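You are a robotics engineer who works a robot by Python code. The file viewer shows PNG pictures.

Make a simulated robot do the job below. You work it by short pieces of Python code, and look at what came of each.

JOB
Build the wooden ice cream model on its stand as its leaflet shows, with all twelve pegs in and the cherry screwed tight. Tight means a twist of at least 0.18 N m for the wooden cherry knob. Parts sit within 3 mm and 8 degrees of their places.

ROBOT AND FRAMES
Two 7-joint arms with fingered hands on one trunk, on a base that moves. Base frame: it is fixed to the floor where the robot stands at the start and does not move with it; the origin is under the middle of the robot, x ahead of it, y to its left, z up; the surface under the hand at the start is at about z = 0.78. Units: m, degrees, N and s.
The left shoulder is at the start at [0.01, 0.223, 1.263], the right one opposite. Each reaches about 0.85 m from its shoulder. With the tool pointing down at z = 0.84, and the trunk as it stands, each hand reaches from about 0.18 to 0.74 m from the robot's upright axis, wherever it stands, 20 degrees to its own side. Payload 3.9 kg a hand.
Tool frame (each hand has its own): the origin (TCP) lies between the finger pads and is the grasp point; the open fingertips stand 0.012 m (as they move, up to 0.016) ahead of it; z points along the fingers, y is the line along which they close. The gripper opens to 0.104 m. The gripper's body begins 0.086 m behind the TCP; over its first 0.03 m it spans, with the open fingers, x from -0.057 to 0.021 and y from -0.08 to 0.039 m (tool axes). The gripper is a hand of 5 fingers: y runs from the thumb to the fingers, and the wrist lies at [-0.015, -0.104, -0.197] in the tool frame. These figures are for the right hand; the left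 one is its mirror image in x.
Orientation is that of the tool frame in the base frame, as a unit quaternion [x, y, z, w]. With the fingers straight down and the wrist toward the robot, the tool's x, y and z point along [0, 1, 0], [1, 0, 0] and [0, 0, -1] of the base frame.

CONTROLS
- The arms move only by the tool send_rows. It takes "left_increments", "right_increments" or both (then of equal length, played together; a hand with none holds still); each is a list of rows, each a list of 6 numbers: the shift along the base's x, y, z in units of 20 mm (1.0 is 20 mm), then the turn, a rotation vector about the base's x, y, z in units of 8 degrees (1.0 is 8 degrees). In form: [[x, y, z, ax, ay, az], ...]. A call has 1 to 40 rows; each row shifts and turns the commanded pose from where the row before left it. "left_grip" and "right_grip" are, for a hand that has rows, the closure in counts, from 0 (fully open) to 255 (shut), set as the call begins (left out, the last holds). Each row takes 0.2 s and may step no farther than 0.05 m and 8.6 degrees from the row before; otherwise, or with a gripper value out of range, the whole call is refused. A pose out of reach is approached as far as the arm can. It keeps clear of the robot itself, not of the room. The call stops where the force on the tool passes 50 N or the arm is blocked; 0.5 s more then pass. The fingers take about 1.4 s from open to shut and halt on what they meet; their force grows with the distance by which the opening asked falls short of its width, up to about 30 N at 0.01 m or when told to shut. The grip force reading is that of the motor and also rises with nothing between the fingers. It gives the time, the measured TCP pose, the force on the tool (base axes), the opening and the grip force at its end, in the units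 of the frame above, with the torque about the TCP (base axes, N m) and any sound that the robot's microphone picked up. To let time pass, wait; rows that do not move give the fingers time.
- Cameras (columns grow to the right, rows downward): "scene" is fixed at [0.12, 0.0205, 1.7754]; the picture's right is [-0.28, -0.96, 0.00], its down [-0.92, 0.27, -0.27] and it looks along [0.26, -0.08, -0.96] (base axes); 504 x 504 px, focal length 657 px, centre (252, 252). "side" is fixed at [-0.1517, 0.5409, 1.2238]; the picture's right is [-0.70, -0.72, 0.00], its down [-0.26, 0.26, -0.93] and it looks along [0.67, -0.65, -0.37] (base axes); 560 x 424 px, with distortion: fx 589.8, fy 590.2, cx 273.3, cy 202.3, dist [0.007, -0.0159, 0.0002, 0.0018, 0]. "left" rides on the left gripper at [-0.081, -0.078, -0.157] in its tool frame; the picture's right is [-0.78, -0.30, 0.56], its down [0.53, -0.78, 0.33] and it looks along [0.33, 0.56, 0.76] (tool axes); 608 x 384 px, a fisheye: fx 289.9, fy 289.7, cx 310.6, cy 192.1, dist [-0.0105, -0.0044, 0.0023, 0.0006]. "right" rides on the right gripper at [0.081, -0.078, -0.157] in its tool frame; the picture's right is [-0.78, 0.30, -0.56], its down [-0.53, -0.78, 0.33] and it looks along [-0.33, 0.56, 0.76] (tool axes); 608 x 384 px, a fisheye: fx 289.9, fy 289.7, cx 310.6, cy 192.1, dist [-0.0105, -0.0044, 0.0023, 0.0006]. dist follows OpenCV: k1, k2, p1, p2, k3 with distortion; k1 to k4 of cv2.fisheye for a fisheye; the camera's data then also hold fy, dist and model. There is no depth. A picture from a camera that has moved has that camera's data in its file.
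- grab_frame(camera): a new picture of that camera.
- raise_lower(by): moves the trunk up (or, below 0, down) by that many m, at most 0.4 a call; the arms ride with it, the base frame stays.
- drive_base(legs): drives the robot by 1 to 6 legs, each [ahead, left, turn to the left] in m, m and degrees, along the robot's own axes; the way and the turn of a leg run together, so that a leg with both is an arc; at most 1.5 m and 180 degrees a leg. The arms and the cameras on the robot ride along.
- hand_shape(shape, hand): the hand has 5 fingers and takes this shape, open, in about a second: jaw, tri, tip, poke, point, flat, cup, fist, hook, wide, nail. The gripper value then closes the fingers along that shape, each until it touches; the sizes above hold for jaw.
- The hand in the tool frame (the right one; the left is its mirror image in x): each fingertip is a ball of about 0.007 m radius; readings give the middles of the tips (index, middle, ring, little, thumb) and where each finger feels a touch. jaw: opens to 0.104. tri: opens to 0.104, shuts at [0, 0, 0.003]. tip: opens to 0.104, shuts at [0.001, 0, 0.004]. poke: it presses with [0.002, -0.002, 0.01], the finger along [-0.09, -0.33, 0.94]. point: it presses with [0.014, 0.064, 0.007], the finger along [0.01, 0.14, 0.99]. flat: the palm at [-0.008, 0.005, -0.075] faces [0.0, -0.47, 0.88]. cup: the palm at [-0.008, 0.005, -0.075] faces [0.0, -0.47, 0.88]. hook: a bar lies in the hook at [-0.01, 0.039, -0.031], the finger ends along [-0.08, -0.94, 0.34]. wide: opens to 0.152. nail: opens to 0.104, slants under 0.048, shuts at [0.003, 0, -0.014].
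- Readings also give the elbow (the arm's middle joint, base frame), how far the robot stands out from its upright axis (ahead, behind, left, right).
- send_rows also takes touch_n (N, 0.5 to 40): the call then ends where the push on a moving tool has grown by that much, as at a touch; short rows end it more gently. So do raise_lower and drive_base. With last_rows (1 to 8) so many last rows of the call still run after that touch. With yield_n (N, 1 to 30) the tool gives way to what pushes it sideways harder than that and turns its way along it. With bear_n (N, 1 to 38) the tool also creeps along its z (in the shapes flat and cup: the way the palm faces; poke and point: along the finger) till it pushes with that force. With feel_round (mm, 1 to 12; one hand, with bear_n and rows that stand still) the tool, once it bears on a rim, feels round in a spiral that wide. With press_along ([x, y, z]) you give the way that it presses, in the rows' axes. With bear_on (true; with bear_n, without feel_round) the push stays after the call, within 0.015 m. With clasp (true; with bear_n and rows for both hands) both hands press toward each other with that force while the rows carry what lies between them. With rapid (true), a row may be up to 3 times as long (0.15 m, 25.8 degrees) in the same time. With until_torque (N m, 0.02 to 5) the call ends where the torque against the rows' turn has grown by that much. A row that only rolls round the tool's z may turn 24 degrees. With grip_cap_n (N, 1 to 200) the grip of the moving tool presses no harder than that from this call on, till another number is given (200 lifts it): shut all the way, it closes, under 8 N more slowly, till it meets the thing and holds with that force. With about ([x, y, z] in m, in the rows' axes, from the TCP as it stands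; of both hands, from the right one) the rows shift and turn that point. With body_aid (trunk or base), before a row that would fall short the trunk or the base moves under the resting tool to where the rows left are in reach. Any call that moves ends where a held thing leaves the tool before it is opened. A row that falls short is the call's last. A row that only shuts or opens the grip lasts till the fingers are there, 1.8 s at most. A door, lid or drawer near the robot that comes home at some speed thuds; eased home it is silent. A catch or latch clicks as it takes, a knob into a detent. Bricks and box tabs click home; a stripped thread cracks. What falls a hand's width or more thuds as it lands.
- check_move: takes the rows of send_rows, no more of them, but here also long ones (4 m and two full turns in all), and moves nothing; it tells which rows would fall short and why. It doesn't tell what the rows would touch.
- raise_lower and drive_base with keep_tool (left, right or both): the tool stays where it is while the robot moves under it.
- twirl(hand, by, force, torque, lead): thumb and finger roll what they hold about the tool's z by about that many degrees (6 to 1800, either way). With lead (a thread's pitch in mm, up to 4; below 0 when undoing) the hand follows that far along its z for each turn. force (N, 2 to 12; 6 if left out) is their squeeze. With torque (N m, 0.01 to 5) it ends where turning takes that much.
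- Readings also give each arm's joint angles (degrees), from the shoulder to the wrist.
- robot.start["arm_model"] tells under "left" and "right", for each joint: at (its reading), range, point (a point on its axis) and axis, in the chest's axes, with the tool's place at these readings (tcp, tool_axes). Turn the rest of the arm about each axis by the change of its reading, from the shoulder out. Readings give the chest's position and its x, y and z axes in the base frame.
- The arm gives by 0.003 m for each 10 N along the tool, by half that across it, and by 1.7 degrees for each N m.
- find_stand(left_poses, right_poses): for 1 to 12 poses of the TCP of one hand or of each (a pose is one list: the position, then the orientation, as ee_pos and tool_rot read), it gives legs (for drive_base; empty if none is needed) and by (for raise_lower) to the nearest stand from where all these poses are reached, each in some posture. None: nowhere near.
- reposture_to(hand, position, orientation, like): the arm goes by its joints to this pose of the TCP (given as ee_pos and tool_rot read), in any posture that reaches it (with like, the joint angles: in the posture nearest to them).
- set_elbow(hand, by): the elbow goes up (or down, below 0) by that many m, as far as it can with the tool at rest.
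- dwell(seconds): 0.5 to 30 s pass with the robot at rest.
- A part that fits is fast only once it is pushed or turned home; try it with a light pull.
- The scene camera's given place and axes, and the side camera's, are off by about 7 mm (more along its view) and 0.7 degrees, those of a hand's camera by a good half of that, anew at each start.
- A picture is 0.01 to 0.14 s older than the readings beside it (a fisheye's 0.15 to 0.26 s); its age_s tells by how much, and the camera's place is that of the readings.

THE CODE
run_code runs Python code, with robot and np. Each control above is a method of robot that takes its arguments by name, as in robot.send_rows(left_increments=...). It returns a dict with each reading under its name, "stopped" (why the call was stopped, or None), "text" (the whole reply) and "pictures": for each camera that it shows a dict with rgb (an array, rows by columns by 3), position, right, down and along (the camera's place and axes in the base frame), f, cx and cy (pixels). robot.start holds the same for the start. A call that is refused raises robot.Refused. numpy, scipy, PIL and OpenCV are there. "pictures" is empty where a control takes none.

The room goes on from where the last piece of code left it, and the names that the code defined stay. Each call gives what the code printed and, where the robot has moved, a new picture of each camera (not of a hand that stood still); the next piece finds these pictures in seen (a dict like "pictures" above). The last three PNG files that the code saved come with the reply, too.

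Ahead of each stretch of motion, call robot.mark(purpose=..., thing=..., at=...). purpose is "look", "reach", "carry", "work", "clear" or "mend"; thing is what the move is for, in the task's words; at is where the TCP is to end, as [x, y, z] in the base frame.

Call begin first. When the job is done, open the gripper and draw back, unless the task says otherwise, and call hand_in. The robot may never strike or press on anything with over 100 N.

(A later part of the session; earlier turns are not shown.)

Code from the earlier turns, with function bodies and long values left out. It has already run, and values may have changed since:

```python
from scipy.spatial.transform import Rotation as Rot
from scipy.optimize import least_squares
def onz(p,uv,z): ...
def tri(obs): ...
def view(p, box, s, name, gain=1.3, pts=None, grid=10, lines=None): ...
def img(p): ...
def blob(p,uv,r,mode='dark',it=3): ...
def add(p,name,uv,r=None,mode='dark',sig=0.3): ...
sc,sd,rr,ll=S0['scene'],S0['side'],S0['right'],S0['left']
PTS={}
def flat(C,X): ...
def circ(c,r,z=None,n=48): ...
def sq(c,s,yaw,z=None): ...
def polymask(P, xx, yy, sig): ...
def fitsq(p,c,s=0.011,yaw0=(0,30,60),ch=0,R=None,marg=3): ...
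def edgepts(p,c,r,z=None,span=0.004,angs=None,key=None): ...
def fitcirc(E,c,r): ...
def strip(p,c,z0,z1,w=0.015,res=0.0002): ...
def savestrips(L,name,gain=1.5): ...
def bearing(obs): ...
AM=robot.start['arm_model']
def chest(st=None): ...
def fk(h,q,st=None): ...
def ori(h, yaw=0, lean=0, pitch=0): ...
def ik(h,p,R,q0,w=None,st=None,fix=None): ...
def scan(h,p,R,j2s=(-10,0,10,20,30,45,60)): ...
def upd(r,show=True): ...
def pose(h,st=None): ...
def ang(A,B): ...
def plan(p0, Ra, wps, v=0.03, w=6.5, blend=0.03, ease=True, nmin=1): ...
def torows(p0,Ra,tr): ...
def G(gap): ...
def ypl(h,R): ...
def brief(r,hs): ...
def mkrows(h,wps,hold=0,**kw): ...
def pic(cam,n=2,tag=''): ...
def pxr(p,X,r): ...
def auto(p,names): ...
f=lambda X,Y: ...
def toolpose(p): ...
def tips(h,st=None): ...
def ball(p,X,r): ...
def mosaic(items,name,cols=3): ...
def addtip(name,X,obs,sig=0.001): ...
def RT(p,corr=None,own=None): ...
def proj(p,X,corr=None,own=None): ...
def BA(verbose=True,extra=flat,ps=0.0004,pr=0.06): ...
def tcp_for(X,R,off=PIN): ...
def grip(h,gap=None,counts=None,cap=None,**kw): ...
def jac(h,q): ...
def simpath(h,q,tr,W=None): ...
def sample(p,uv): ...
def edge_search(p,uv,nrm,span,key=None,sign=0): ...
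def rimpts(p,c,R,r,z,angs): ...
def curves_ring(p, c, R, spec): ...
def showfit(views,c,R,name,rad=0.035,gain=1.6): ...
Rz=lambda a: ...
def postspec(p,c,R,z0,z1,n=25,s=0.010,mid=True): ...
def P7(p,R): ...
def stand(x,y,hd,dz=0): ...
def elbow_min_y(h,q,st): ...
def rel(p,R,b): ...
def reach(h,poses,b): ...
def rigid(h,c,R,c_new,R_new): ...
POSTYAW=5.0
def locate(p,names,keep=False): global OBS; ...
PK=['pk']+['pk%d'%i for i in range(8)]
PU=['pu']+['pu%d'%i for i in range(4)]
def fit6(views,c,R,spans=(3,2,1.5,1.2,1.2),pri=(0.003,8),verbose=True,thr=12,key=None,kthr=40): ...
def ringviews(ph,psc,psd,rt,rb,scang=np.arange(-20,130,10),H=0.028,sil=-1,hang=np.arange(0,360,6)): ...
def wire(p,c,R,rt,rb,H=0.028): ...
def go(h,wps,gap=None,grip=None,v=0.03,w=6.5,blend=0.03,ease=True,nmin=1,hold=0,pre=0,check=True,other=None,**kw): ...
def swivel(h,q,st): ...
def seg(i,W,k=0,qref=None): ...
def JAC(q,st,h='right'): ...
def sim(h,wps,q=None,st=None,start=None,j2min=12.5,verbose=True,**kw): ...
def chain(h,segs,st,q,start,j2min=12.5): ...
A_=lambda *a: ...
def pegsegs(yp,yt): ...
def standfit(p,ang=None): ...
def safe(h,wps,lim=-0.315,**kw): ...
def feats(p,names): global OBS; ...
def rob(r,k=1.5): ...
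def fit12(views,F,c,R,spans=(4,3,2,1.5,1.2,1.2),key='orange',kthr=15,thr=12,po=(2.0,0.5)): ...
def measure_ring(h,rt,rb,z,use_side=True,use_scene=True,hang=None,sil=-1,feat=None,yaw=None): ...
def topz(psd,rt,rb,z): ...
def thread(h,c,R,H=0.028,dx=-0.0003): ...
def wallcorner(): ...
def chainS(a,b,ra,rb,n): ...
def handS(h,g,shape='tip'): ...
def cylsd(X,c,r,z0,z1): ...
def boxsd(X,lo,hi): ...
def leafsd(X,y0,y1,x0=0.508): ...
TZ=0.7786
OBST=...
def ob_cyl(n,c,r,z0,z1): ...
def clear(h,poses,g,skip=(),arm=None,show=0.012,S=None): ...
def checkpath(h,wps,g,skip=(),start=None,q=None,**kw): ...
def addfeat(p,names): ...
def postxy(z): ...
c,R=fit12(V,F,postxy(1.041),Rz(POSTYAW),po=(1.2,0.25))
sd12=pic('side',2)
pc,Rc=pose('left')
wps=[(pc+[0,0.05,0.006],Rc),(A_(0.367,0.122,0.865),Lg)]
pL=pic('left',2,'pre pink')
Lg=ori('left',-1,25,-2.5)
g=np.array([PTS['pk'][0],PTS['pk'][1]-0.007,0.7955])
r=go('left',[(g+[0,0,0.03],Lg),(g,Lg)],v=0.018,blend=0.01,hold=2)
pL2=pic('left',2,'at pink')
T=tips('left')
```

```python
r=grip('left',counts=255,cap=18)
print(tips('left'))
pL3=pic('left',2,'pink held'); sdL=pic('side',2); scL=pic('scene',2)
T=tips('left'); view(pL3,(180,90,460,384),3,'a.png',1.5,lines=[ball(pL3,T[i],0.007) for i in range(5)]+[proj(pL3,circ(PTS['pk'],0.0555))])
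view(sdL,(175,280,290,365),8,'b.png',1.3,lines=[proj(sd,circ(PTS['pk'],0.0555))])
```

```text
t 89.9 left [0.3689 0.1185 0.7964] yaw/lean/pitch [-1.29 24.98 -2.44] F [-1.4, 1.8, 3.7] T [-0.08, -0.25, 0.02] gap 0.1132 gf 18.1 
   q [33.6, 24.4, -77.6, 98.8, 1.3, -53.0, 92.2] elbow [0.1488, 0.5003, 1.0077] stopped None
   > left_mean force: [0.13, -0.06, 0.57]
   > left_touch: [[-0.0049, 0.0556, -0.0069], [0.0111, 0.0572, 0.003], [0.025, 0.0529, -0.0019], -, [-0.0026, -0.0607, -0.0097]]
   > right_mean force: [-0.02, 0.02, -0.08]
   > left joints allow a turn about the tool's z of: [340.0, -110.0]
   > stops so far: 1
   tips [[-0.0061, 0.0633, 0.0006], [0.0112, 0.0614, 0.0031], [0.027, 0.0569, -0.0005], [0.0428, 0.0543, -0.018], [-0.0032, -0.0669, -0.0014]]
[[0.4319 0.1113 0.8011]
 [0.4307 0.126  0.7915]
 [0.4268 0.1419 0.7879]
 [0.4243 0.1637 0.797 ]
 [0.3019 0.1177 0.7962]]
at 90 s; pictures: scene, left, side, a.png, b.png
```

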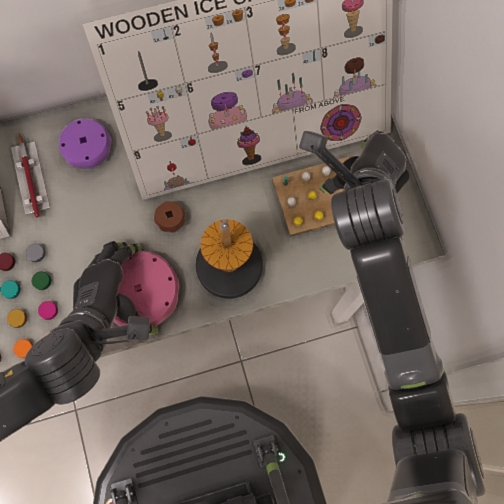

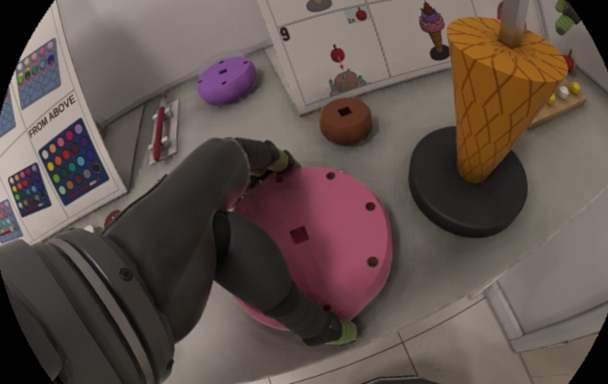

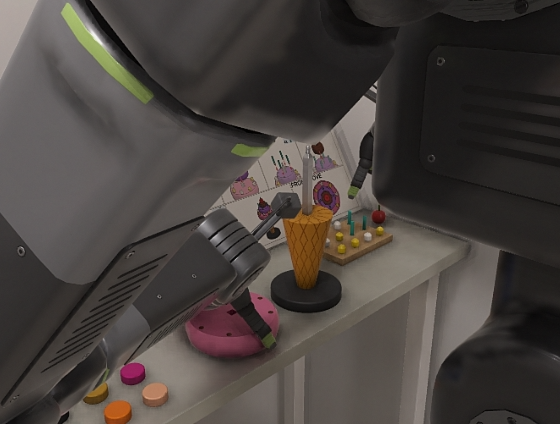

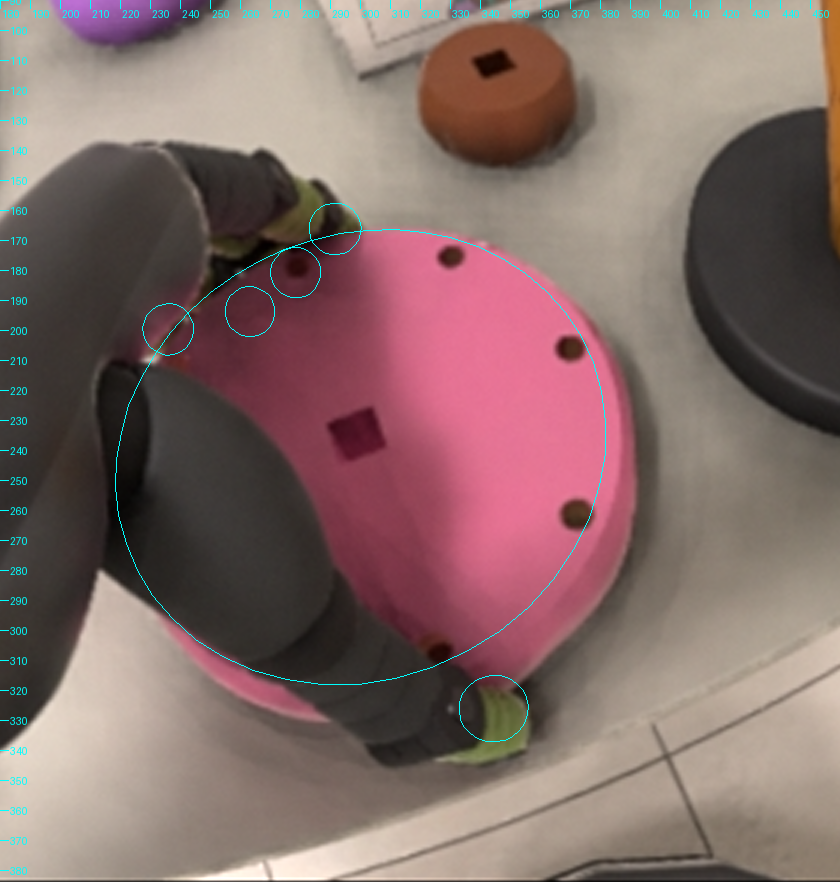

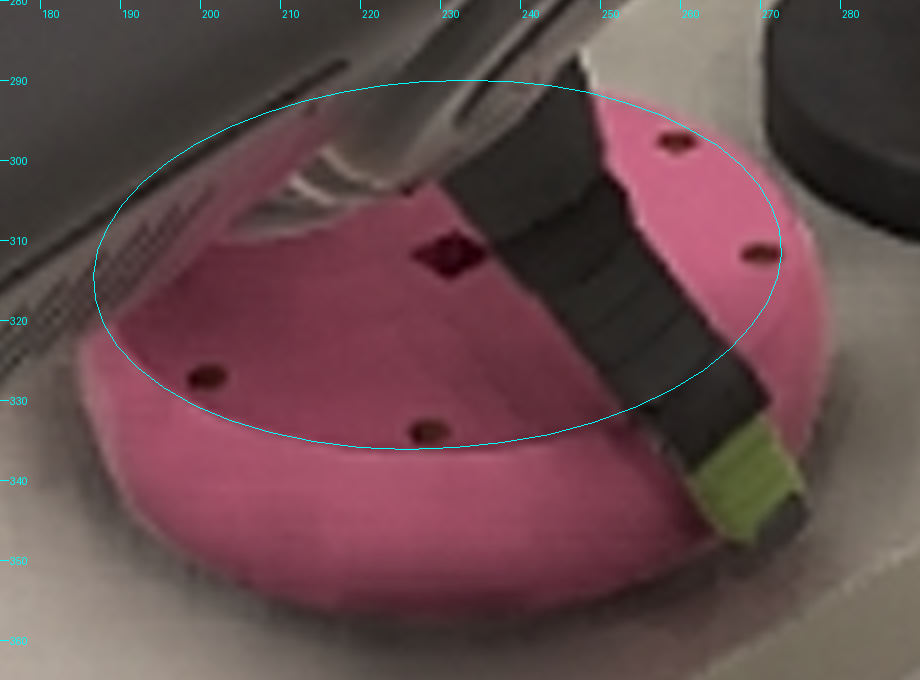

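```python
PKL={n:Rz(-0.1)@(PTS[n]-PTS['pk'])*[1,1,0] for n in PK[1:]}
print({n:(round(float(np.hypot(*v[:2]))*1e3,2),round(float(np.degrees(np.arctan2(v[1],v[0]))),2)) for n,v in PKL.items()})
RPK=np.mean([np.hypot(*v[:2]) for v in PKL.values()])
def holesL(r,n): a=np.arange(n)*2*np.pi/n; return np.stack([r*np.cos(a),r*np.sin(a),0*a],1)
def fitholes(views,c,R,r,n,hr=0.003,F=None,po=(1.0,0.2),it=2,pri=(0.005,8),centre=True):
    # views: list of (pic, hole indices); first may be a hand camera with static features F
    L=holesL(r,n); c0,Ri=c.copy(),R.copy(); x=np.zeros(12); ph=views[0][0]; own0=ph.get('own')
    mk=lambda x:(c0+x[:3]/1e3,Rot.from_rotvec(np.radians(x[3:6])).as_matrix()@Ri); ow=lambda x:np.concatenate([x[6:9]/1e3,np.radians(x[9:])])
    for k in range(it):
        c,R=mk(x); D=[]
        for p,ii in views:
            P_=[];U=[]
            for i in ii:
                if i=='c': P_.append(np.zeros(3)); U.append(proj(p,fitsq(p,c,0.0106,R=R,yaw0=(0,))[0])[0])
                else: X=c+R@L[i]; P_.append(L[i]); U.append(blob(p,proj(p,X)[0],pxr(p,X,hr)+(2.5 if k==0 else 1.5),'dark',it=5))
            D.append((p,np.array(P_),np.array(U)))
        def res(x):
            c,R=mk(x)
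            if F is not None: ph['own']=ow(x)
            o=[rob(((proj(p,c+P_@R.T)-U)/0.2).ravel(),2) for p,P_,U in D]
            if F is not None: o.append(rob(((proj(ph,F[0])-F[1])/F[2]).ravel(),2.5))
            return np.concatenate(o+[x[:3]/(pri[0]*1e3),x[3:6]/pri[1],x[6:9]/po[0],x[9:]/po[1]])
        q=least_squares(res,x); x=q.x; res(x)
    c,R=mk(x); sdv=np.sqrt(np.diag(np.linalg.inv(q.jac.T@q.jac)))
    print('c',c,'yaw,tiltY,tiltX',np.round(Rot.from_matrix(R).as_euler('ZYX',degrees=True),2),'sd',np.round(sdv[:6],2),'own',np.round(x[6:],2),'err',[np.round(np.linalg.norm(proj(p,c+P_@R.T)-U,axis=1),1).tolist() for p,P_,U in D])
    return c,R
c0_=fitsq(pL3,PTS['pk'],0.0106)[0]
c,R=fitholes([(pL3,['c',0,7,6,5])],c0_,Rz(0.1),RPK,8,F=feats(pL3,['br']+PU))
robot.mark(purpose='carry',thing='pink scoop',at=[0.368,-0.026,0.922])
pc,Rc=pose('left'); off=(Rc.T@(c-pc),Rc.T@R)
r=go('left',[(pc+[0,0,0.025],Rc)],v=0.007,hold=2); print(r['left_fingertips'])
pL4=pic('left',2,'pink lifted'); pc,Rc=pose('left'); locate(pL4,['br']+PU)
c0_=fitsq(pL4,pc+Rc@off[0],0.0106)[0]
c,R=fitholes([(pL4,['c',0,7,6,5])],c0_,Rc@off[1],RPK,8,F=feats(pL4,['br']+PU),it=3)
view(pL4,(180,90,460,384),3,'a.png',1.5,pts=proj(pL4,c+holesL(RPK,8)@R.T))
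```

```text
{'pk0': (50.15, 0.08), 'pk1': (50.18, 44.9), 'pk2': (50.29, 89.93), 'pk3': (50.3, 134.77), 'pk4': (50.23, 179.93), 'pk5': (50.22, -135.1), 'pk6': (50.11, -90.1), 'pk7': (50.16, -45.18)}
c [0.365  0.1243 0.8106] yaw,tiltY,tiltX [ 0.01 -0.65 -0.04] sd [0.61 0.39 0.81 0.48 0.49 0.16] own [-0.4   0.7   0.42 -0.03 -0.04  0.06] err [[0.0, 2.1, 0.2, 0.2, 0.1]]
t 91.7 left [0.3671 0.1193 0.8195] yaw/lean/pitch [-1.06 25.04 -2.31] F [-0.3, -0.2, -2.7] T [0.0, -0.04, 0.01] gap 0.1125 gf 18.1 
   q [35.8, 25.4, -77.7, 102.9, 3.9, -56.7, 92.0] elbow [0.1582, 0.5028, 1.0185] stopped None
   > left_mean force: [0.16, -0.03, -2.33]
   > left_touch: [[-0.006, 0.0544, -0.0037], [0.0114, 0.0535, 0.004], [0.026, 0.0515, -0.0009], -, [-0.0007, -0.0637, -0.011]]
   > right_mean force: [-0.14, -0.13, 0.05]
   > left joints allow a turn about the tool's z of: [340.0, -130.0]
   > stops so far: 1
[[-0.0066, 0.0591, 0.002], [0.0119, 0.0596, 0.0047], [0.0271, 0.0543, 0.001], [0.043, 0.0528, -0.0171], [0.001, -0.0695, -0.0037]]
own [ 0.4  0.3 -0.7] [ 0.01 -0.03 -0.03] {'br': 0.2, 'pu': 0.7, 'pu0': 0.2, 'pu1': 0.1, 'pu2': 0.1, 'pu3': 0.2}
c [0.3642 0.124  0.8325] yaw,tiltY,tiltX [-0.56 -0.09  2.51] sd [0.57 0.39 0.83 0.5  0.5  0.17] own [ 0.49  0.32 -0.65  0.01 -0.03 -0.06] err [[0.0, 1.3, 0.3, 0.2, 0.1]]
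at 92 s; pictures: scene, left, side, a.png
```

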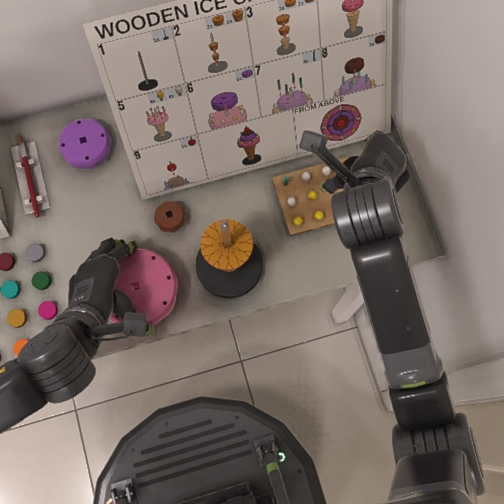

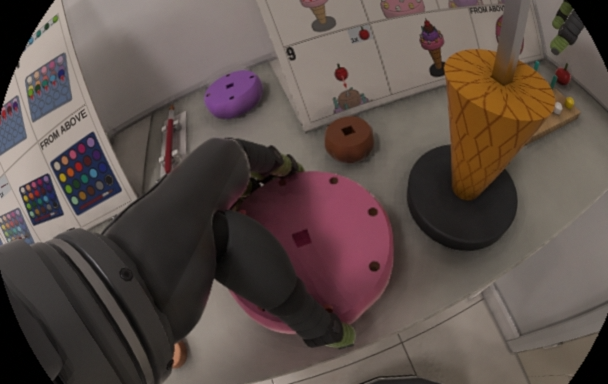

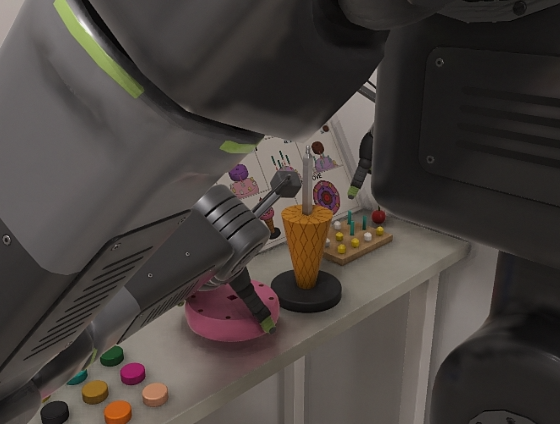

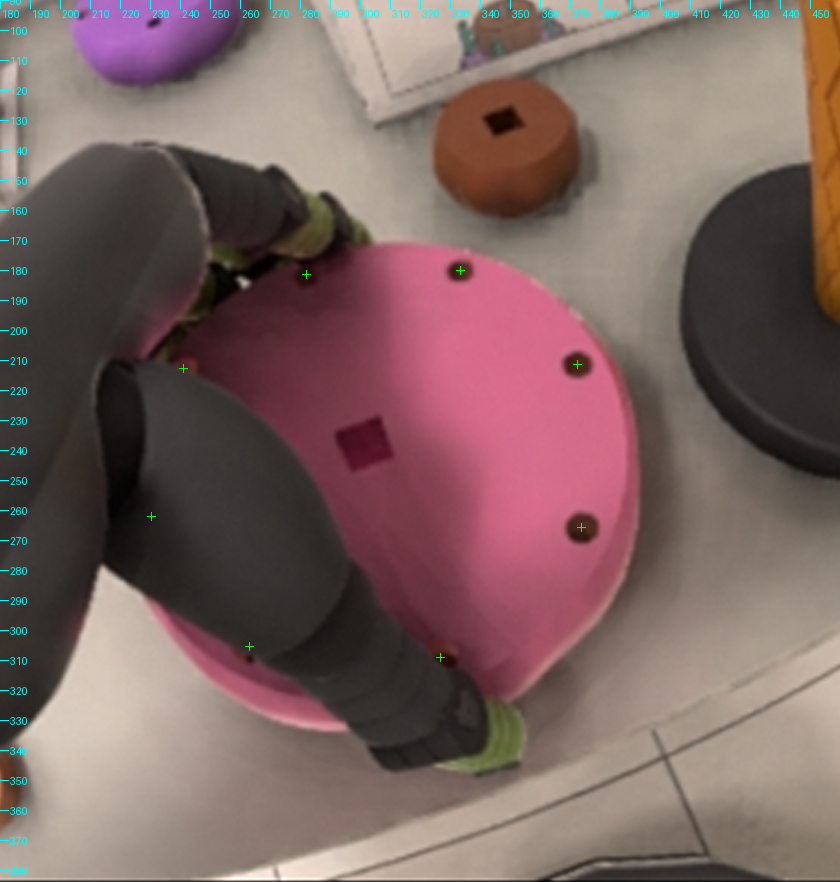

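```python
del OBST['pk']
tgt=rigid('left',c,R,postxy(1.0455),Rz(POSTYAW)); pc,Rc=pose('left'); offc=(Rc.T@(c-pc),Rc.T@R)
wps=[(A_(pc[0],pc[1]-0.015,0.93),tgt[1]),(A_(tgt[0][0],0.075,tgt[0][2]+0.008),tgt[1]),tgt]
tr=plan(pc,Rc,wps,v=0.022,blend=0.02); print([np.round(p+R_@offc[0],3).tolist() for p,R_ in tr])
q,o=checkpath('left',wps,0.115)
r=go('left',wps,v=0.022,blend=0.02,hold=2)
ph=pic('left',2,'hover'); psd=pic('side',2); psc=pic('scene',2); pc,Rc=pose('left')
names=['y1','y2','y3','y4','w3','w4','w1']; locate(ph,names)
c=fitsq(ph,pc+Rc@offc[0],0.0106)[0]; R=Rc@offc[1]
it=[(p,np.round(proj(p,c)[0]),np.ceil(pxr(p,c,0.075)),1.3,dict(pts=proj(p,c+holesL(RPK,8)@R.T),grid=0)) for p in (ph,psc,psd)]; mosaic(it,'a.png')
```

```text
[[0.364, 0.123, 0.843], [0.364, 0.12, 0.864], [0.364, 0.117, 0.884], [0.364, 0.114, 0.905], [0.364, 0.111, 0.926], [0.364, 0.108, 0.946], [0.365, 0.103, 0.967], [0.365, 0.098, 0.987], [0.366, 0.092, 1.007], [0.367, 0.087, 1.027], [0.368, 0.079, 1.045], [0.368, 0.065, 1.052], [0.368, 0.044, 1.051], [0.368, 0.023, 1.049], [0.368, 0.002, 1.047], [0.368, -0.012, 1.046], [0.368, -0.02, 1.046]]
sim end q [ 55.  -2. -71. 104.  15. -91.  96.] elbow [0.246 0.35  1.08 ] | min elbow edge y 0.285 at x 0.25 min wrist y 0.071 limit margin [102  21  70  24 145  23  76]
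   clear: ('table', 32)
t 95.6 left [ 0.3704 -0.0249  1.0349] yaw/lean/pitch [ 4.13 27.32 -1.91] F [0.2, 1.2, -3.4] T [0.02, -0.03, 0.04] gap 0.1102 gf 18.1 
   q [56.5, -1.5, -71.8, 104.2, 17.1, -91.1, 97.0] elbow [0.2538, 0.3565, 1.0885] stopped None
   > left_mean force: [-0.17, 0.07, -2.41]
   > left_touch: [[-0.0048, 0.0525, -0.0037], [0.0114, 0.0543, 0.004], [0.0267, 0.0502, -0.0021], -, [-0.0001, -0.0641, -0.0129]]
   > right_mean force: [0.06, 0.23, 0.15]
   > left joints allow a turn about the tool's z of: [80.0, -90.0]
   > stops so far: 1
own [ 0.1  0.7 -0.2] [-0.14  0.02  0.03] {'y1': 0.2, 'y2': 0.4, 'y3': 0.2, 'y4': 0.2, 'w3': 0.3, 'w4': 0.2, 'w1': 0.3}
at 96 s; pictures: scene, left, side, a.png
```

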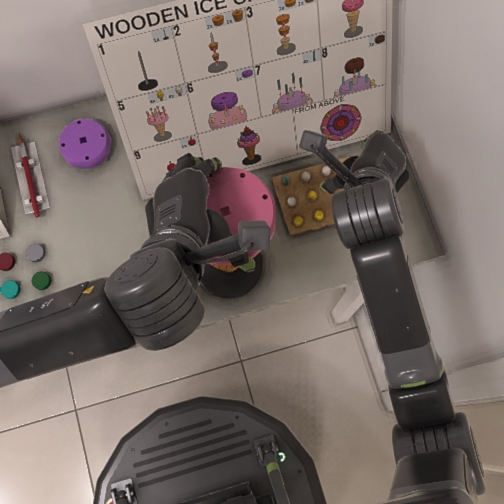

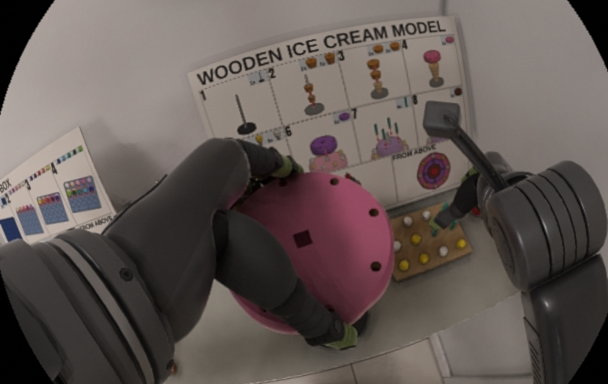

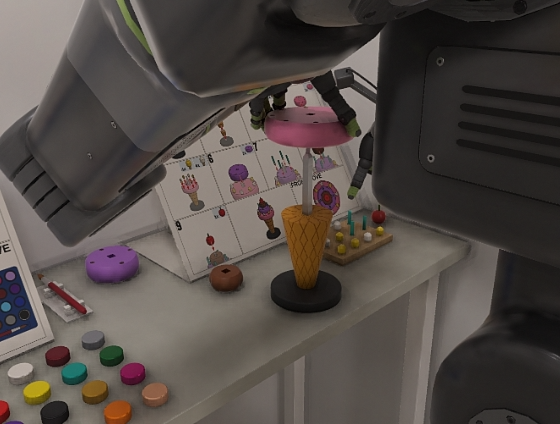

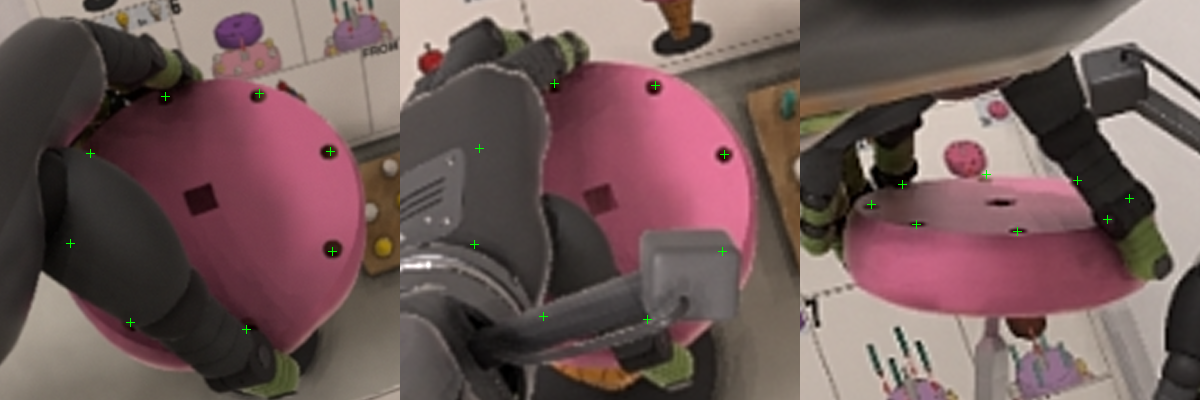

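```python
c,R=fitholes([(ph,['c',7,6,5]),(psc,['c',7,6]),(psd,[1,2,3])],c,R,RPK,8,F=feats(ph,names),it=3)
cs=blob(psd,proj(psd,c)[0],6,'dark'); print(cs,proj(psd,c),np.round((c-postxy(c[2]))*1e3,2))
it=[(p,np.round(proj(p,c)[0]),np.ceil(pxr(p,c,0.075)),1.3,dict(pts=proj(p,np.vstack([c+holesL(RPK,8)@R.T,c,c-0.032*R[:,2]])),grid=0)) for p in (ph,psc,psd)]; mosaic(it,'a.png')
view(psd,(255,95,365,175),10,'b.png',1.2,lines=[proj(psd,c+circ([0,0,-d],r_)@R.T) for r_,d in ((0.0555,0),(0.061,0.016),(0.053,0.032))]+[proj(psd,np.array([postxy(0.95),postxy(1.05)]))])
```

```text
c [ 0.3672 -0.022   1.0457] yaw,tiltY,tiltX [5.29 0.33 1.58] sd [0.21 0.15 0.35 0.44 0.28 0.16] own [ 0.15  1.34 -0.3  -0.02  0.04  0.16] err [[0.1, 0.3, 0.2, 0.1], [0.1, 0.2, 0.1], [0.3, 5.2, 0.3]]
[310.1029 113.5694] [[309.7483 114.8175]] [-0.68 -2.41  0.  ]
at 96 s; pictures: a.png, b.png
```

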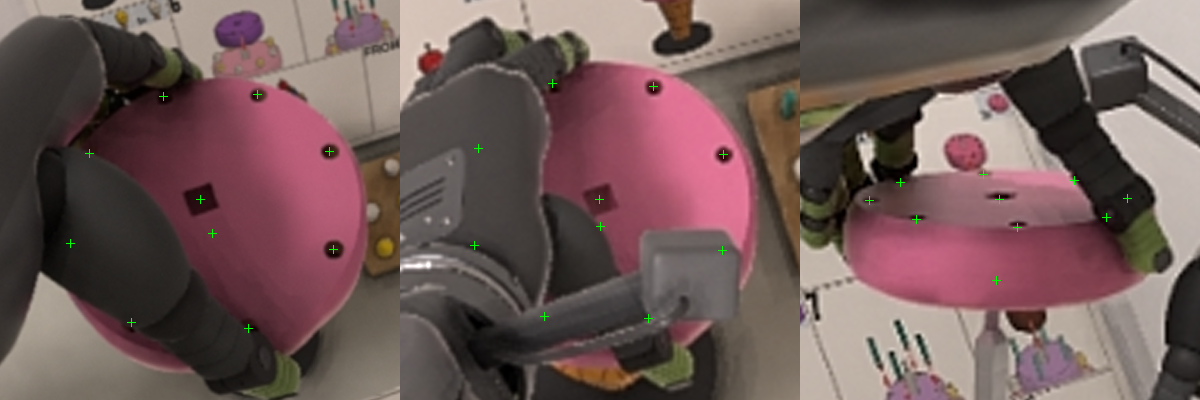

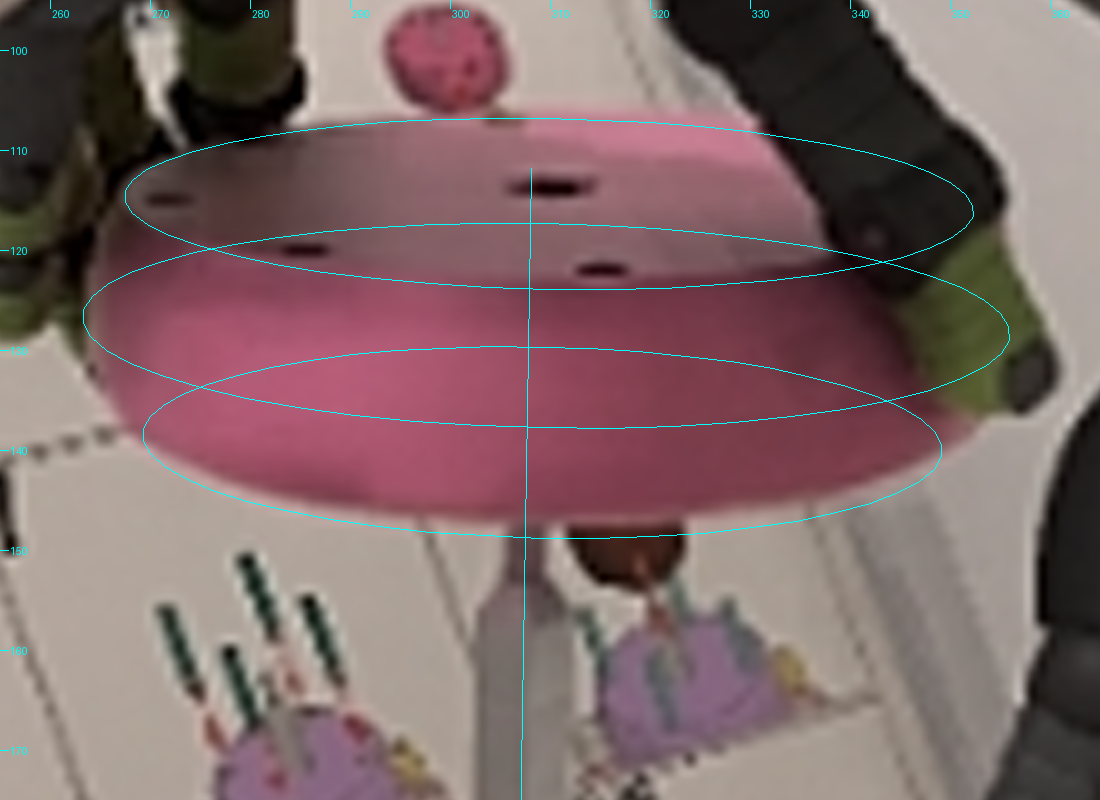

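```python
def fitholes(views,c,R,r,n,hr=0.003,F=None,po=(1.0,0.2),it=2,pri=(0.005,8)):
    L=holesL(r,n); c0,Ri=c.copy(),R.copy(); x=np.zeros(12); ph=views[0][0]
    mk=lambda x:(c0+x[:3]/1e3,Rot.from_rotvec(np.radians(x[3:6])).as_matrix()@Ri); ow=lambda x:np.concatenate([x[6:9]/1e3,np.radians(x[9:])])
    for k in range(it):
        c,R=mk(x); D=[]
        for p,ii in views:
            P_=[];U=[]
            for i in ii:
                P_.append(np.zeros(3) if i=='c' else L[i])
                if isinstance(ii,dict): U.append(np.array(ii[i],float))
                elif i=='c': U.append(proj(p,fitsq(p,c,0.0106,R=R,yaw0=(0,))[0])[0])
                else: X=c+R@L[i]; U.append(blob(p,proj(p,X)[0],pxr(p,X,hr)+(2.5 if k==0 else 1.5),'dark',it=5))
            D.append((p,np.array(P_),np.array(U)))
        def res(x):
            c,R=mk(x)
            if F is not None: ph['own']=ow(x)
            o=[rob(((proj(p,c+P_@R.T)-U)/0.2).ravel(),2) for p,P_,U in D]
            if F is not None: o.append(rob(((proj(ph,F[0])-F[1])/F[2]).ravel(),2.5))
            return np.concatenate(o+[x[:3]/(pri[0]*1e3),x[3:6]/pri[1],x[6:9]/po[0],x[9:]/po[1]])
        q=least_squares(res,x); x=q.x; res(x)
    c,R=mk(x); sdv=np.sqrt(np.diag(np.linalg.inv(q.jac.T@q.jac)))
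    print('c',c,'yaw,tiltY,tiltX',np.round(Rot.from_matrix(R).as_euler('ZYX',degrees=True),2),'sd',np.round(sdv[:6],2),'own',np.round(x[6:],2),'err',[np.round(np.linalg.norm(proj(p,c+P_@R.T)-U,axis=1),1).tolist() for p,P_,U in D])
    return c,R
c,R=fitholes([(ph,['c',7,6,5]),(psc,['c',7,6]),(psd,{'c':(310.1,113.7),1:(271.7,114.9),2:(285.6,120.0),3:(315.3,122.0)})],c+[0,0,0.0015],R,RPK,8,F=feats(ph,names),it=3)
print(np.round((c-postxy(c[2]))*1e3,2),np.round((c-0.032*R[:,2]-postxy(c[2]-0.032))*1e3,2))
```

```text
c [ 0.3667 -0.0219  1.047 ] yaw,tiltY,tiltX [5.33 1.19 1.29] sd [0.17 0.14 0.25 0.32 0.25 0.13] own [ 0.2   0.81 -0.94 -0.1  -0.01  0.08] err [[0.1, 0.2, 0.1, 0.1], [0.1, 0.1, 0.1], [0.3, 0.1, 0.1, 0.2]]
[-1.17 -2.29  0.  ] [-1.84 -1.83  0.02]
at 96 s; pictures: none, as the robot has not moved
```

```python
r=thread('left',c,Rot.from_euler('x',0.2,degrees=True).as_matrix()@R,H=0.032,dx=-0.0001)
psd=pic('side',2); ph2=pic('left',2)
view(psd,(250,120,370,320),4.5,'a.png',1.2,lines=[proj(psd,np.array([postxy(0.79),postxy(1.02)]))])
view(ph2,(180,90,460,384),3,'b.png',1.5)
```

```text
t 98.5 left [ 0.3713 -0.0245  0.9756] yaw/lean/pitch [ 4.36 29.14 -3.22] F [0.2, -1.1, -1.9] T [-0.02, -0.02, -0.02] gap 0.1124 gf 17.6 
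   q [50.7, 1.7, -76.7, 102.1, 10.0, -82.2, 99.8] elbow [0.233, 0.3734, 1.0602] stopped None
   > left_touch: [[-0.0054, 0.0525, -0.0038], [0.0112, 0.0538, 0.0041], [0.0254, 0.0511, 0.0005], -, [-0.001, -0.0641, -0.0108]]
   > left joints allow a turn about the tool's z of: [260.0, -50.0]
   > stops so far: 1
at 99 s; pictures: scene, left, side, a.png, b.png
```

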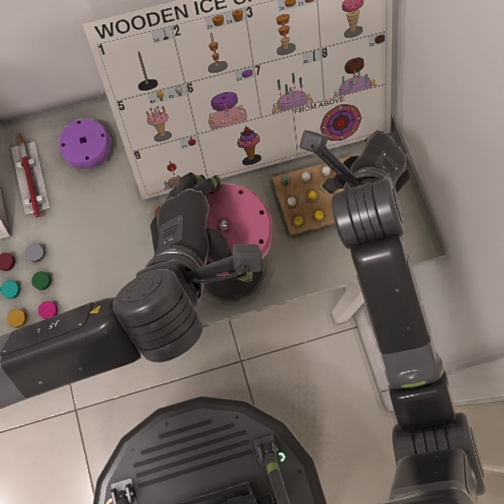

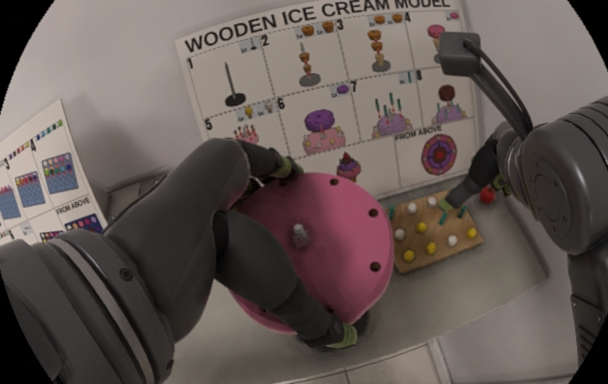

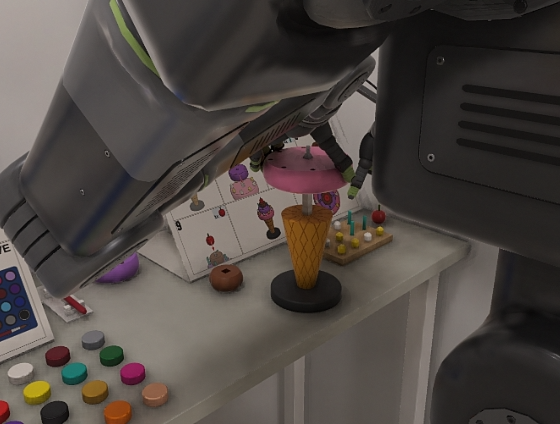

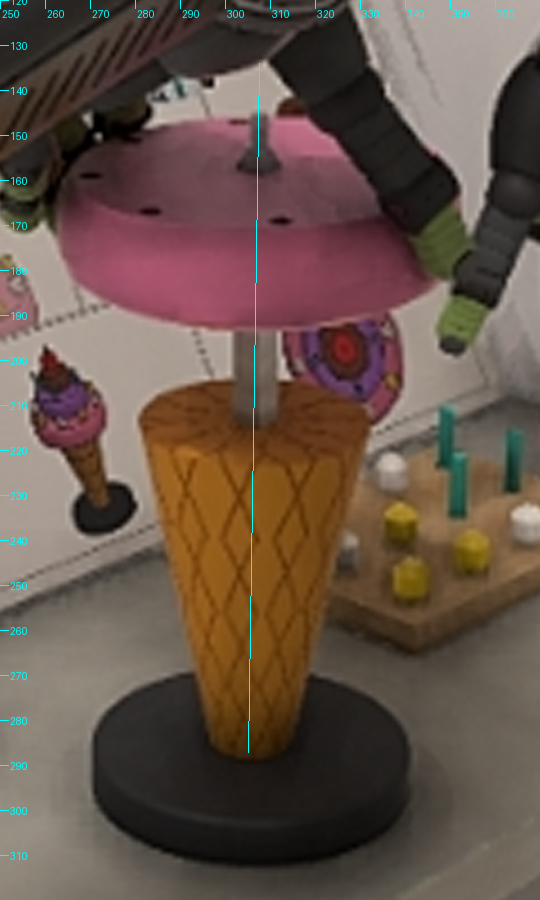

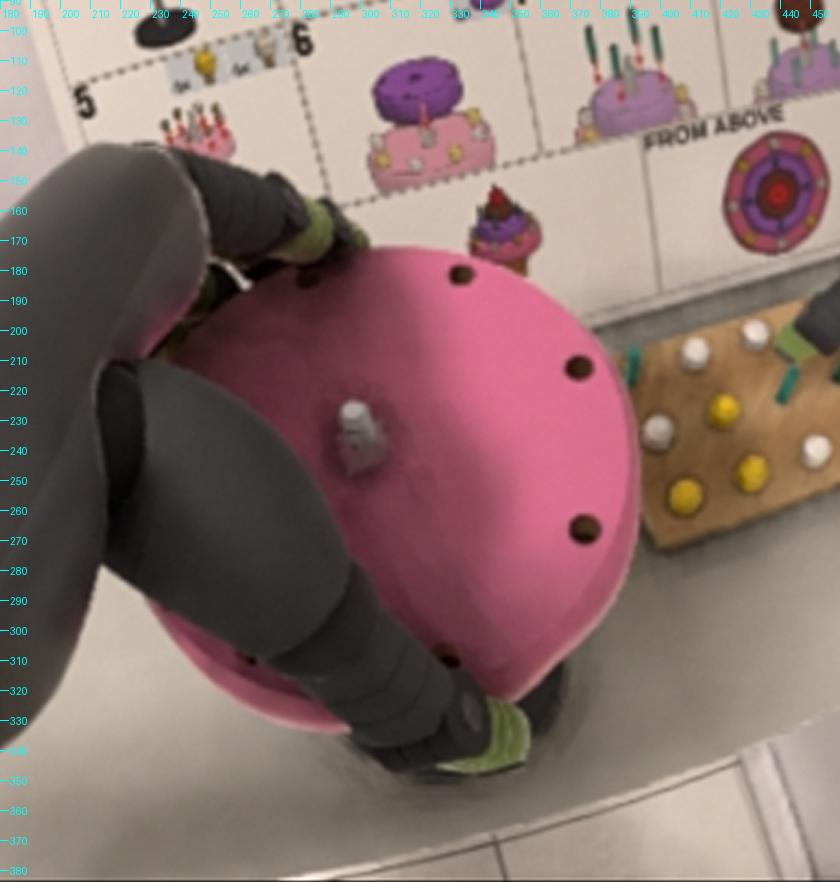

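```python
pc,Rc=pose('left')
r=go('left',[(pc+[-0.0001,0.0001,-0.0525],Rc)],v=0.005,ease=False,touch_n=3.5)
psd=pic('side',2); psc=pic('scene',2)
view(psd,(250,140,370,320),5,'a.png',1.2,lines=[proj(psd,np.array([postxy(0.79),postxy(1.02)])),proj(psd,circ(postxy(0.938),0.0555))])
```

```text
t 101.5 left [ 0.3728 -0.0234  0.9265] yaw/lean/pitch [ 4.22 29.06 -3.35] F [-1.1, -0.2, -1.5] T [-0.03, -0.01, 0.01] gap 0.1124 gf 17.6 
   q [47.1, 2.7, -79.7, 97.9, 5.7, -76.0, 101.5] elbow [0.2205, 0.3766, 1.0433] stopped stopped in row 11 (left hand): the force on the tool changed by as much as was asked; the commanded pose now lies on the row's line, as far along as the tool got
   > left_touch: [[-0.0047, 0.0538, -0.0029], [0.0112, 0.0531, 0.0045], [0.0257, 0.0514, 0.0002], -, [-0.0009, -0.0644, -0.0105]]
   > left joints allow a turn about the tool's z of: [320.0, -50.0]
   > stops so far: 1
   > stopped in row 11 (left hand): the force on the tool changed by as much as was asked; the commanded pose now lies on the row's line, as far along as the tool got
at 101 s; pictures: scene, left, side, a.png
```

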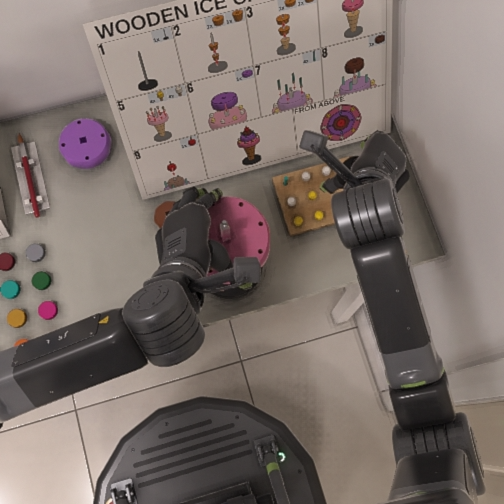

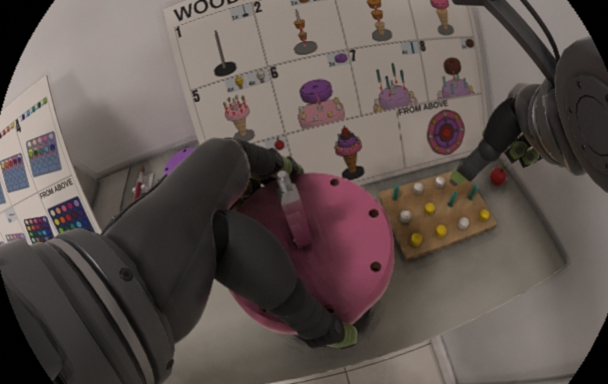

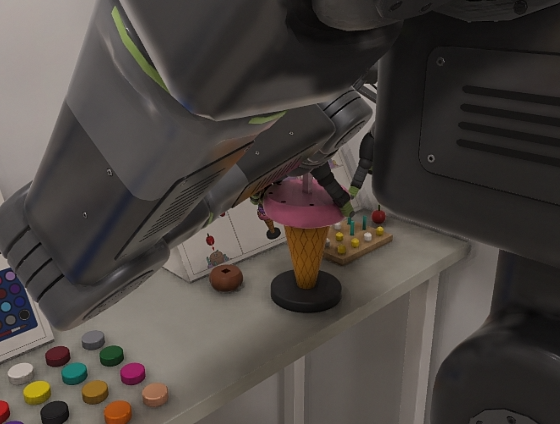

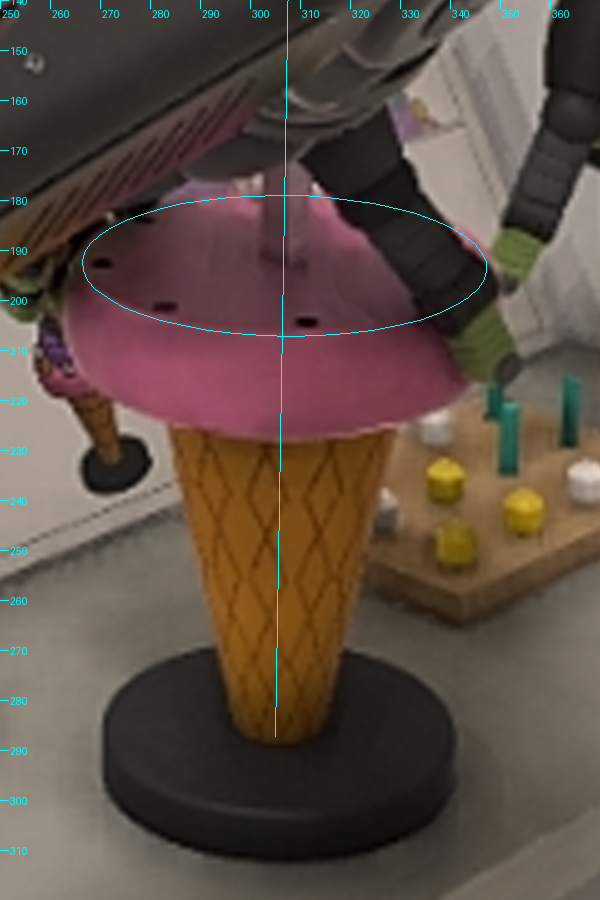

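```python
PKZ=0.9385
ob_cyl('pink',(0.368,-0.019),0.061,0.906,PKZ)
OBST['post']=lambda X:np.minimum(cylsd(X,(0.368,-0.019),0.0066,TZ,0.989),cylsd(X,(0.368,-0.019),0.0035,TZ,1.005))
HOLE=[postxy(PKZ)+Rz(5.2)@v for v in holesL(RPK,8)]
S,N=handS('right',0.026)
def ikok(p,R):
    best=None
    for j2 in (13,20,30):
        q,e=ik('right',p,R,[20,j2,-15,120,15,-95,30],fix=(1,j2)); lo,hi=np.array(AM['right']['range']).T; m=np.minimum(q-lo,hi-q).min()
        if e<1 and (best is None or m>best): best=m
    return best
for i,hh in enumerate(HOLE):
    print('hole',i,np.round(hh,3))
    for ln in (-30,-20,-10,0,12,24):
        row=[]
        for yw in range(-90,91,15):
            R=ori('right',yw,ln); p=tcp_for(hh+[0,0,0.009],R); X=S[:,:3]@R.T+p; d=(OBST['post'](X)-S[:,3]).min()
            row.append('%4d'%round(d*1e3) if d>0.004 else '   .')
        print('  %4d'%ln,''.join(row))
print('      ',''.join('%4d'%y for y in range(-90,91,15)))
```

```text
hole 0 [ 0.418 -0.014  0.938]
   -30   23  28  31  26  21  17  11   .   .   .   .   .   7
   -20   12  19  22  25  21  15   8   .   .   .   .   9  16
   -10    .   9  12  19  19  12   .   .   .   .  10  19  27
     0    .   .   5  17  14   5   .   .   .  11  20  28  35
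    12    .   .   4  12   .   .   .   .  11  19  26  32  38
    24    .   .   .   .   .   .   .   9  16  22  27  33  38
hole 1 [0.4   0.02  0.938]
   -30   11  16  19  23  28  31  26  21  17  11   .   .   .
   -20    .   4   8  12  19  22  25  21  16   8   .   .   .
   -10    .   .   .   .   9  12  19  20  12   .   .   .   .
     0    .   .   .   .   .   5  17  14   5   .   .   .  11
    12    .   .   .   .   .   4  12   .   .   .   .  11  19
    24    .   .   .   .   .   .   .   .   .   .   9  16  22
hole 2 [0.363 0.031 0.938]
   -30    .   .   6  11  16  20  23  28  32  26  21  18  11
   -20    .   .   .   .   5   8  13  19  23  25  21  16   9
   -10    .   .   .   .   .   .   .   9  12  19  20  12   .
     0    .   .   .   .   .   .   .   .   5  17  15   5   .
    12    .   .   .   .   .   .   .   .   4  12   .   .   .
    24    6   .   .   .   .   .   .   .   .   .   .   .   .
hole 3 [0.329 0.013 0.938]
   -30    .   .   .   .   .   7  11  16  20  24  29  32  26
   -20    .   .   .   .   .   .   .   5   9  13  20  23  25
   -10    .   .   .   .   .   .   .   .   .   .   9  12  19
     0   15   8   .   .   .   .   .   .   .   .   .   6  17
    12   24  15   7   .   .   .   .   .   .   .   .   5  12
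    24   27  22  14   6   .   .   .   .   .   .   .   .   .
hole 4 [ 0.318 -0.023  0.938]
   -30    7   .   .   .   .   .   .   .   7  12  17  20  24
   -20   16  10   .   .   .   .   .   .   .   .   5   9  13
   -10   27  20  11   .   .   .   .   .   .   .   .   .   .
     0   36  31  23  15   7   .   .   .   .   .   .   .   .
    12   38  37  32  24  15   7   .   .   .   .   .   .   .
    24   38  37  32  27  22  14   6   .   .   .   .   .   .
hole 5 [ 0.336 -0.058  0.938]
   -30    .   .   .   7   .   .   .   .   .   .   .   7  12
   -20    .   .   9  16  10   .   .   .   .   .   .   .   .
   -10    .  11  20  27  20  11   .   .   .   .   .   .   .
     0   12  21  29  36  30  22  15   7   .   .   .   .   .
    12   19  26  33  38  37  32  24  15   7   .   .   .   .
    24   23  28  33  38  37  32  26  22  14   6   .   .   .
hole 6 [ 0.372 -0.069  0.938]
   -30   11   .   .   .   .   .   7   .   .   .   .   .   .
   -20    8   .   .   .   .   9  16  10   .   .   .   .   .
   -10    .   .   .   .  11  20  27  20  11   .   .   .   .
     0    .   .   .  12  21  29  36  30  22  15   7   .   .
    12    .   .  12  19  26  33  38  37  31  23  15   7   .
    24    .   9  16  23  28  33  38  37  31  26  21  14   5
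hole 7 [ 0.406 -0.051  0.938]
   -30   26  21  17  10   .   .   .   .   .   7   .   .   .
   -20   25  21  15   8   .   .   .   .   9  16  10   .   .
   -10   19  19  12   .   .   .   .  10  19  27  20  11   .
     0   17  14   4   .   .   .  12  21  28  35  30  22  15
    12   11   .   .   .   .  11  19  26  33  38  36  31  23
    24    .   .   .   .   9  16  22  27  33  38  36  31  26
        -90 -75 -60 -45 -30 -15   0  15  30  45  60  75  90
at 101 s; pictures: none, as the robot has not moved
```

```python
PEGZ=0.7985
def pegpose(n,yw,ln,dz=0): R=ori('right',yw,ln); return tcp_for(A_(PTS[n][0],PTS[n][1],PEGZ+dz),R),R
def holepose(i,yw,ln,dz=0): R=ori('right',yw,ln); return tcp_for(HOLE[i]+[0,0,0.008+dz],R),R
gone=set()
for n in ['y2','w3','y1','w1','y3','w4','y4','w2']:
    for ln in (10,-20):
        row=[]
        for yw in range(-60,61,15):
            p,R=pegpose(n,yw,ln); d=clear('right',[(p,R)],0.023,skip=(n,'board'),show=0); row.append('%4d'%round(d*1e3))
        print(n,'%4d'%ln,''.join(row))
print('       ',''.join('%4d'%y for y in range(-60,61,15)))
for i,opts in [(0,[(-30,-20),(-15,-20),(50,10)]),(1,[(0,-20),(5,-12)]),(2,[(15,-22),(30,-20)]),(3,[(40,-24),(-80,12)]),(4,[(-45,10)]),(5,[(-20,10)]),(6,[(0,10)]),(7,[(20,10)])]:
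    for yw,ln in opts:
        p,R=holepose(i,yw,ln,0.03); o=[]
        for j2 in (5,13,22,32):
            q,e=ik('right',p,R,[20,j2,-15,120,15,-95,30],fix=(1,j2))
            if e<1: o.append(np.round(q).astype(int).tolist())
        print(i,yw,ln,o)
```

```text
y2   10   -8  -4   6   2   1   2   5  10   5
y2  -20  -34 -51 -35 -30 -30  -2   6  10   6
w3   10  -15   4   5   1  -1   2   5   9   6
w3  -20  -18 -28 -39 -30 -30 -30   1   4   6
y1   10    6  10   5   2   0   2   5  10   4
y1  -20   -1  -9 -23 -30 -30 -19   2   4   0
w1   10    5  10   6   2   1   2   4  -1  -2
w1  -20   -6   1  -2 -30 -30 -30   2   1  -3
y3   10    5  10   6   2   0   2   5  10   5
y3  -20  -14 -19 -30 -30 -30   3   6   3  -1
w4   10    5  10   7   2   0   2  -7 -21 -27
w4  -20    1  -8 -30 -30 -12   8   9   4   0
y4   10    5  10   7   2   0 -21 -41 -55 -61
y4  -20    2   1 -17 -15   3   7   9   3  -9
w2   10    6   9   2  -3  -5  -1  -7 -21 -27
w2  -20    2   5   9 -20 -30  -7  -6   0  -1
         -60 -45 -30 -15   0  15  30  45  60
0 -30 -20 [[76, 29, -90, 104, 44, -113, 94]]
0 -15 -20 [[28, 4, -29, 111, -23, -114, 22], [66, 32, -78, 111, 30, -111, 75]]
0 50 10 [[29, 5, 6, 102, 40, -111, -33], [28, 13, -1, 102, 48, -105, -26], [29, 22, -9, 102, 57, -97, -20], [32, 32, -19, 102, 65, -88, -15]]
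1 0 -20 [[25, 5, -32, 117, -18, -111, 15], [31, 13, -40, 117, -8, -113, 26], [40, 22, -52, 117, 5, -114, 41], [65, 32, -80, 117, 29, -106, 68]]
1 5 -12 [[22, 5, -24, 121, -9, -106, 11], [26, 13, -31, 121, -1, -107, 21], [33, 22, -40, 121, 8, -107, 34], [45, 32, -56, 121, 20, -103, 50]]
2 15 -22 [[17, 5, -32, 128, -16, -107, 2], [23, 13, -38, 128, -8, -110, 12], [32, 22, -48, 128, 2, -110, 27], [49, 32, -68, 128, 17, -107, 47]]
2 30 -20 [[14, 5, -24, 131, -3, -102, -13], [18, 13, -29, 131, 2, -102, -3], [24, 22, -37, 131, 9, -101, 8], [34, 32, -49, 131, 17, -98, 23]]
3 40 -24 [[5, 5, -18, 139, 0, -100, -27], [8, 13, -23, 139, 4, -99, -18], [13, 22, -29, 139, 9, -98, -7], [20, 32, -39, 139, 14, -96, 5]]
3 -80 12 []
4 -45 10 []
5 -20 10 [[5, 5, -2, 138, -1, -106, 26], [6, 13, -6, 138, 4, -106, 35], [7, 22, -11, 138, 9, -105, 45], [10, 32, -17, 138, 15, -102, 56]]
6 0 10 [[12, 5, 8, 128, 16, -104, 4], [11, 13, 4, 128, 22, -101, 13], [11, 22, -1, 128, 27, -97, 22], [12, 32, -7, 128, 32, -92, 31]]
7 20 10 [[20, 5, 9, 116, 27, -105, -12], [19, 13, 4, 116, 34, -101, -4], [19, 22, -2, 116, 40, -95, 3], [20, 32, -10, 116, 46, -87, 11]]
at 101 s; pictures: none, as the robot has not moved
```

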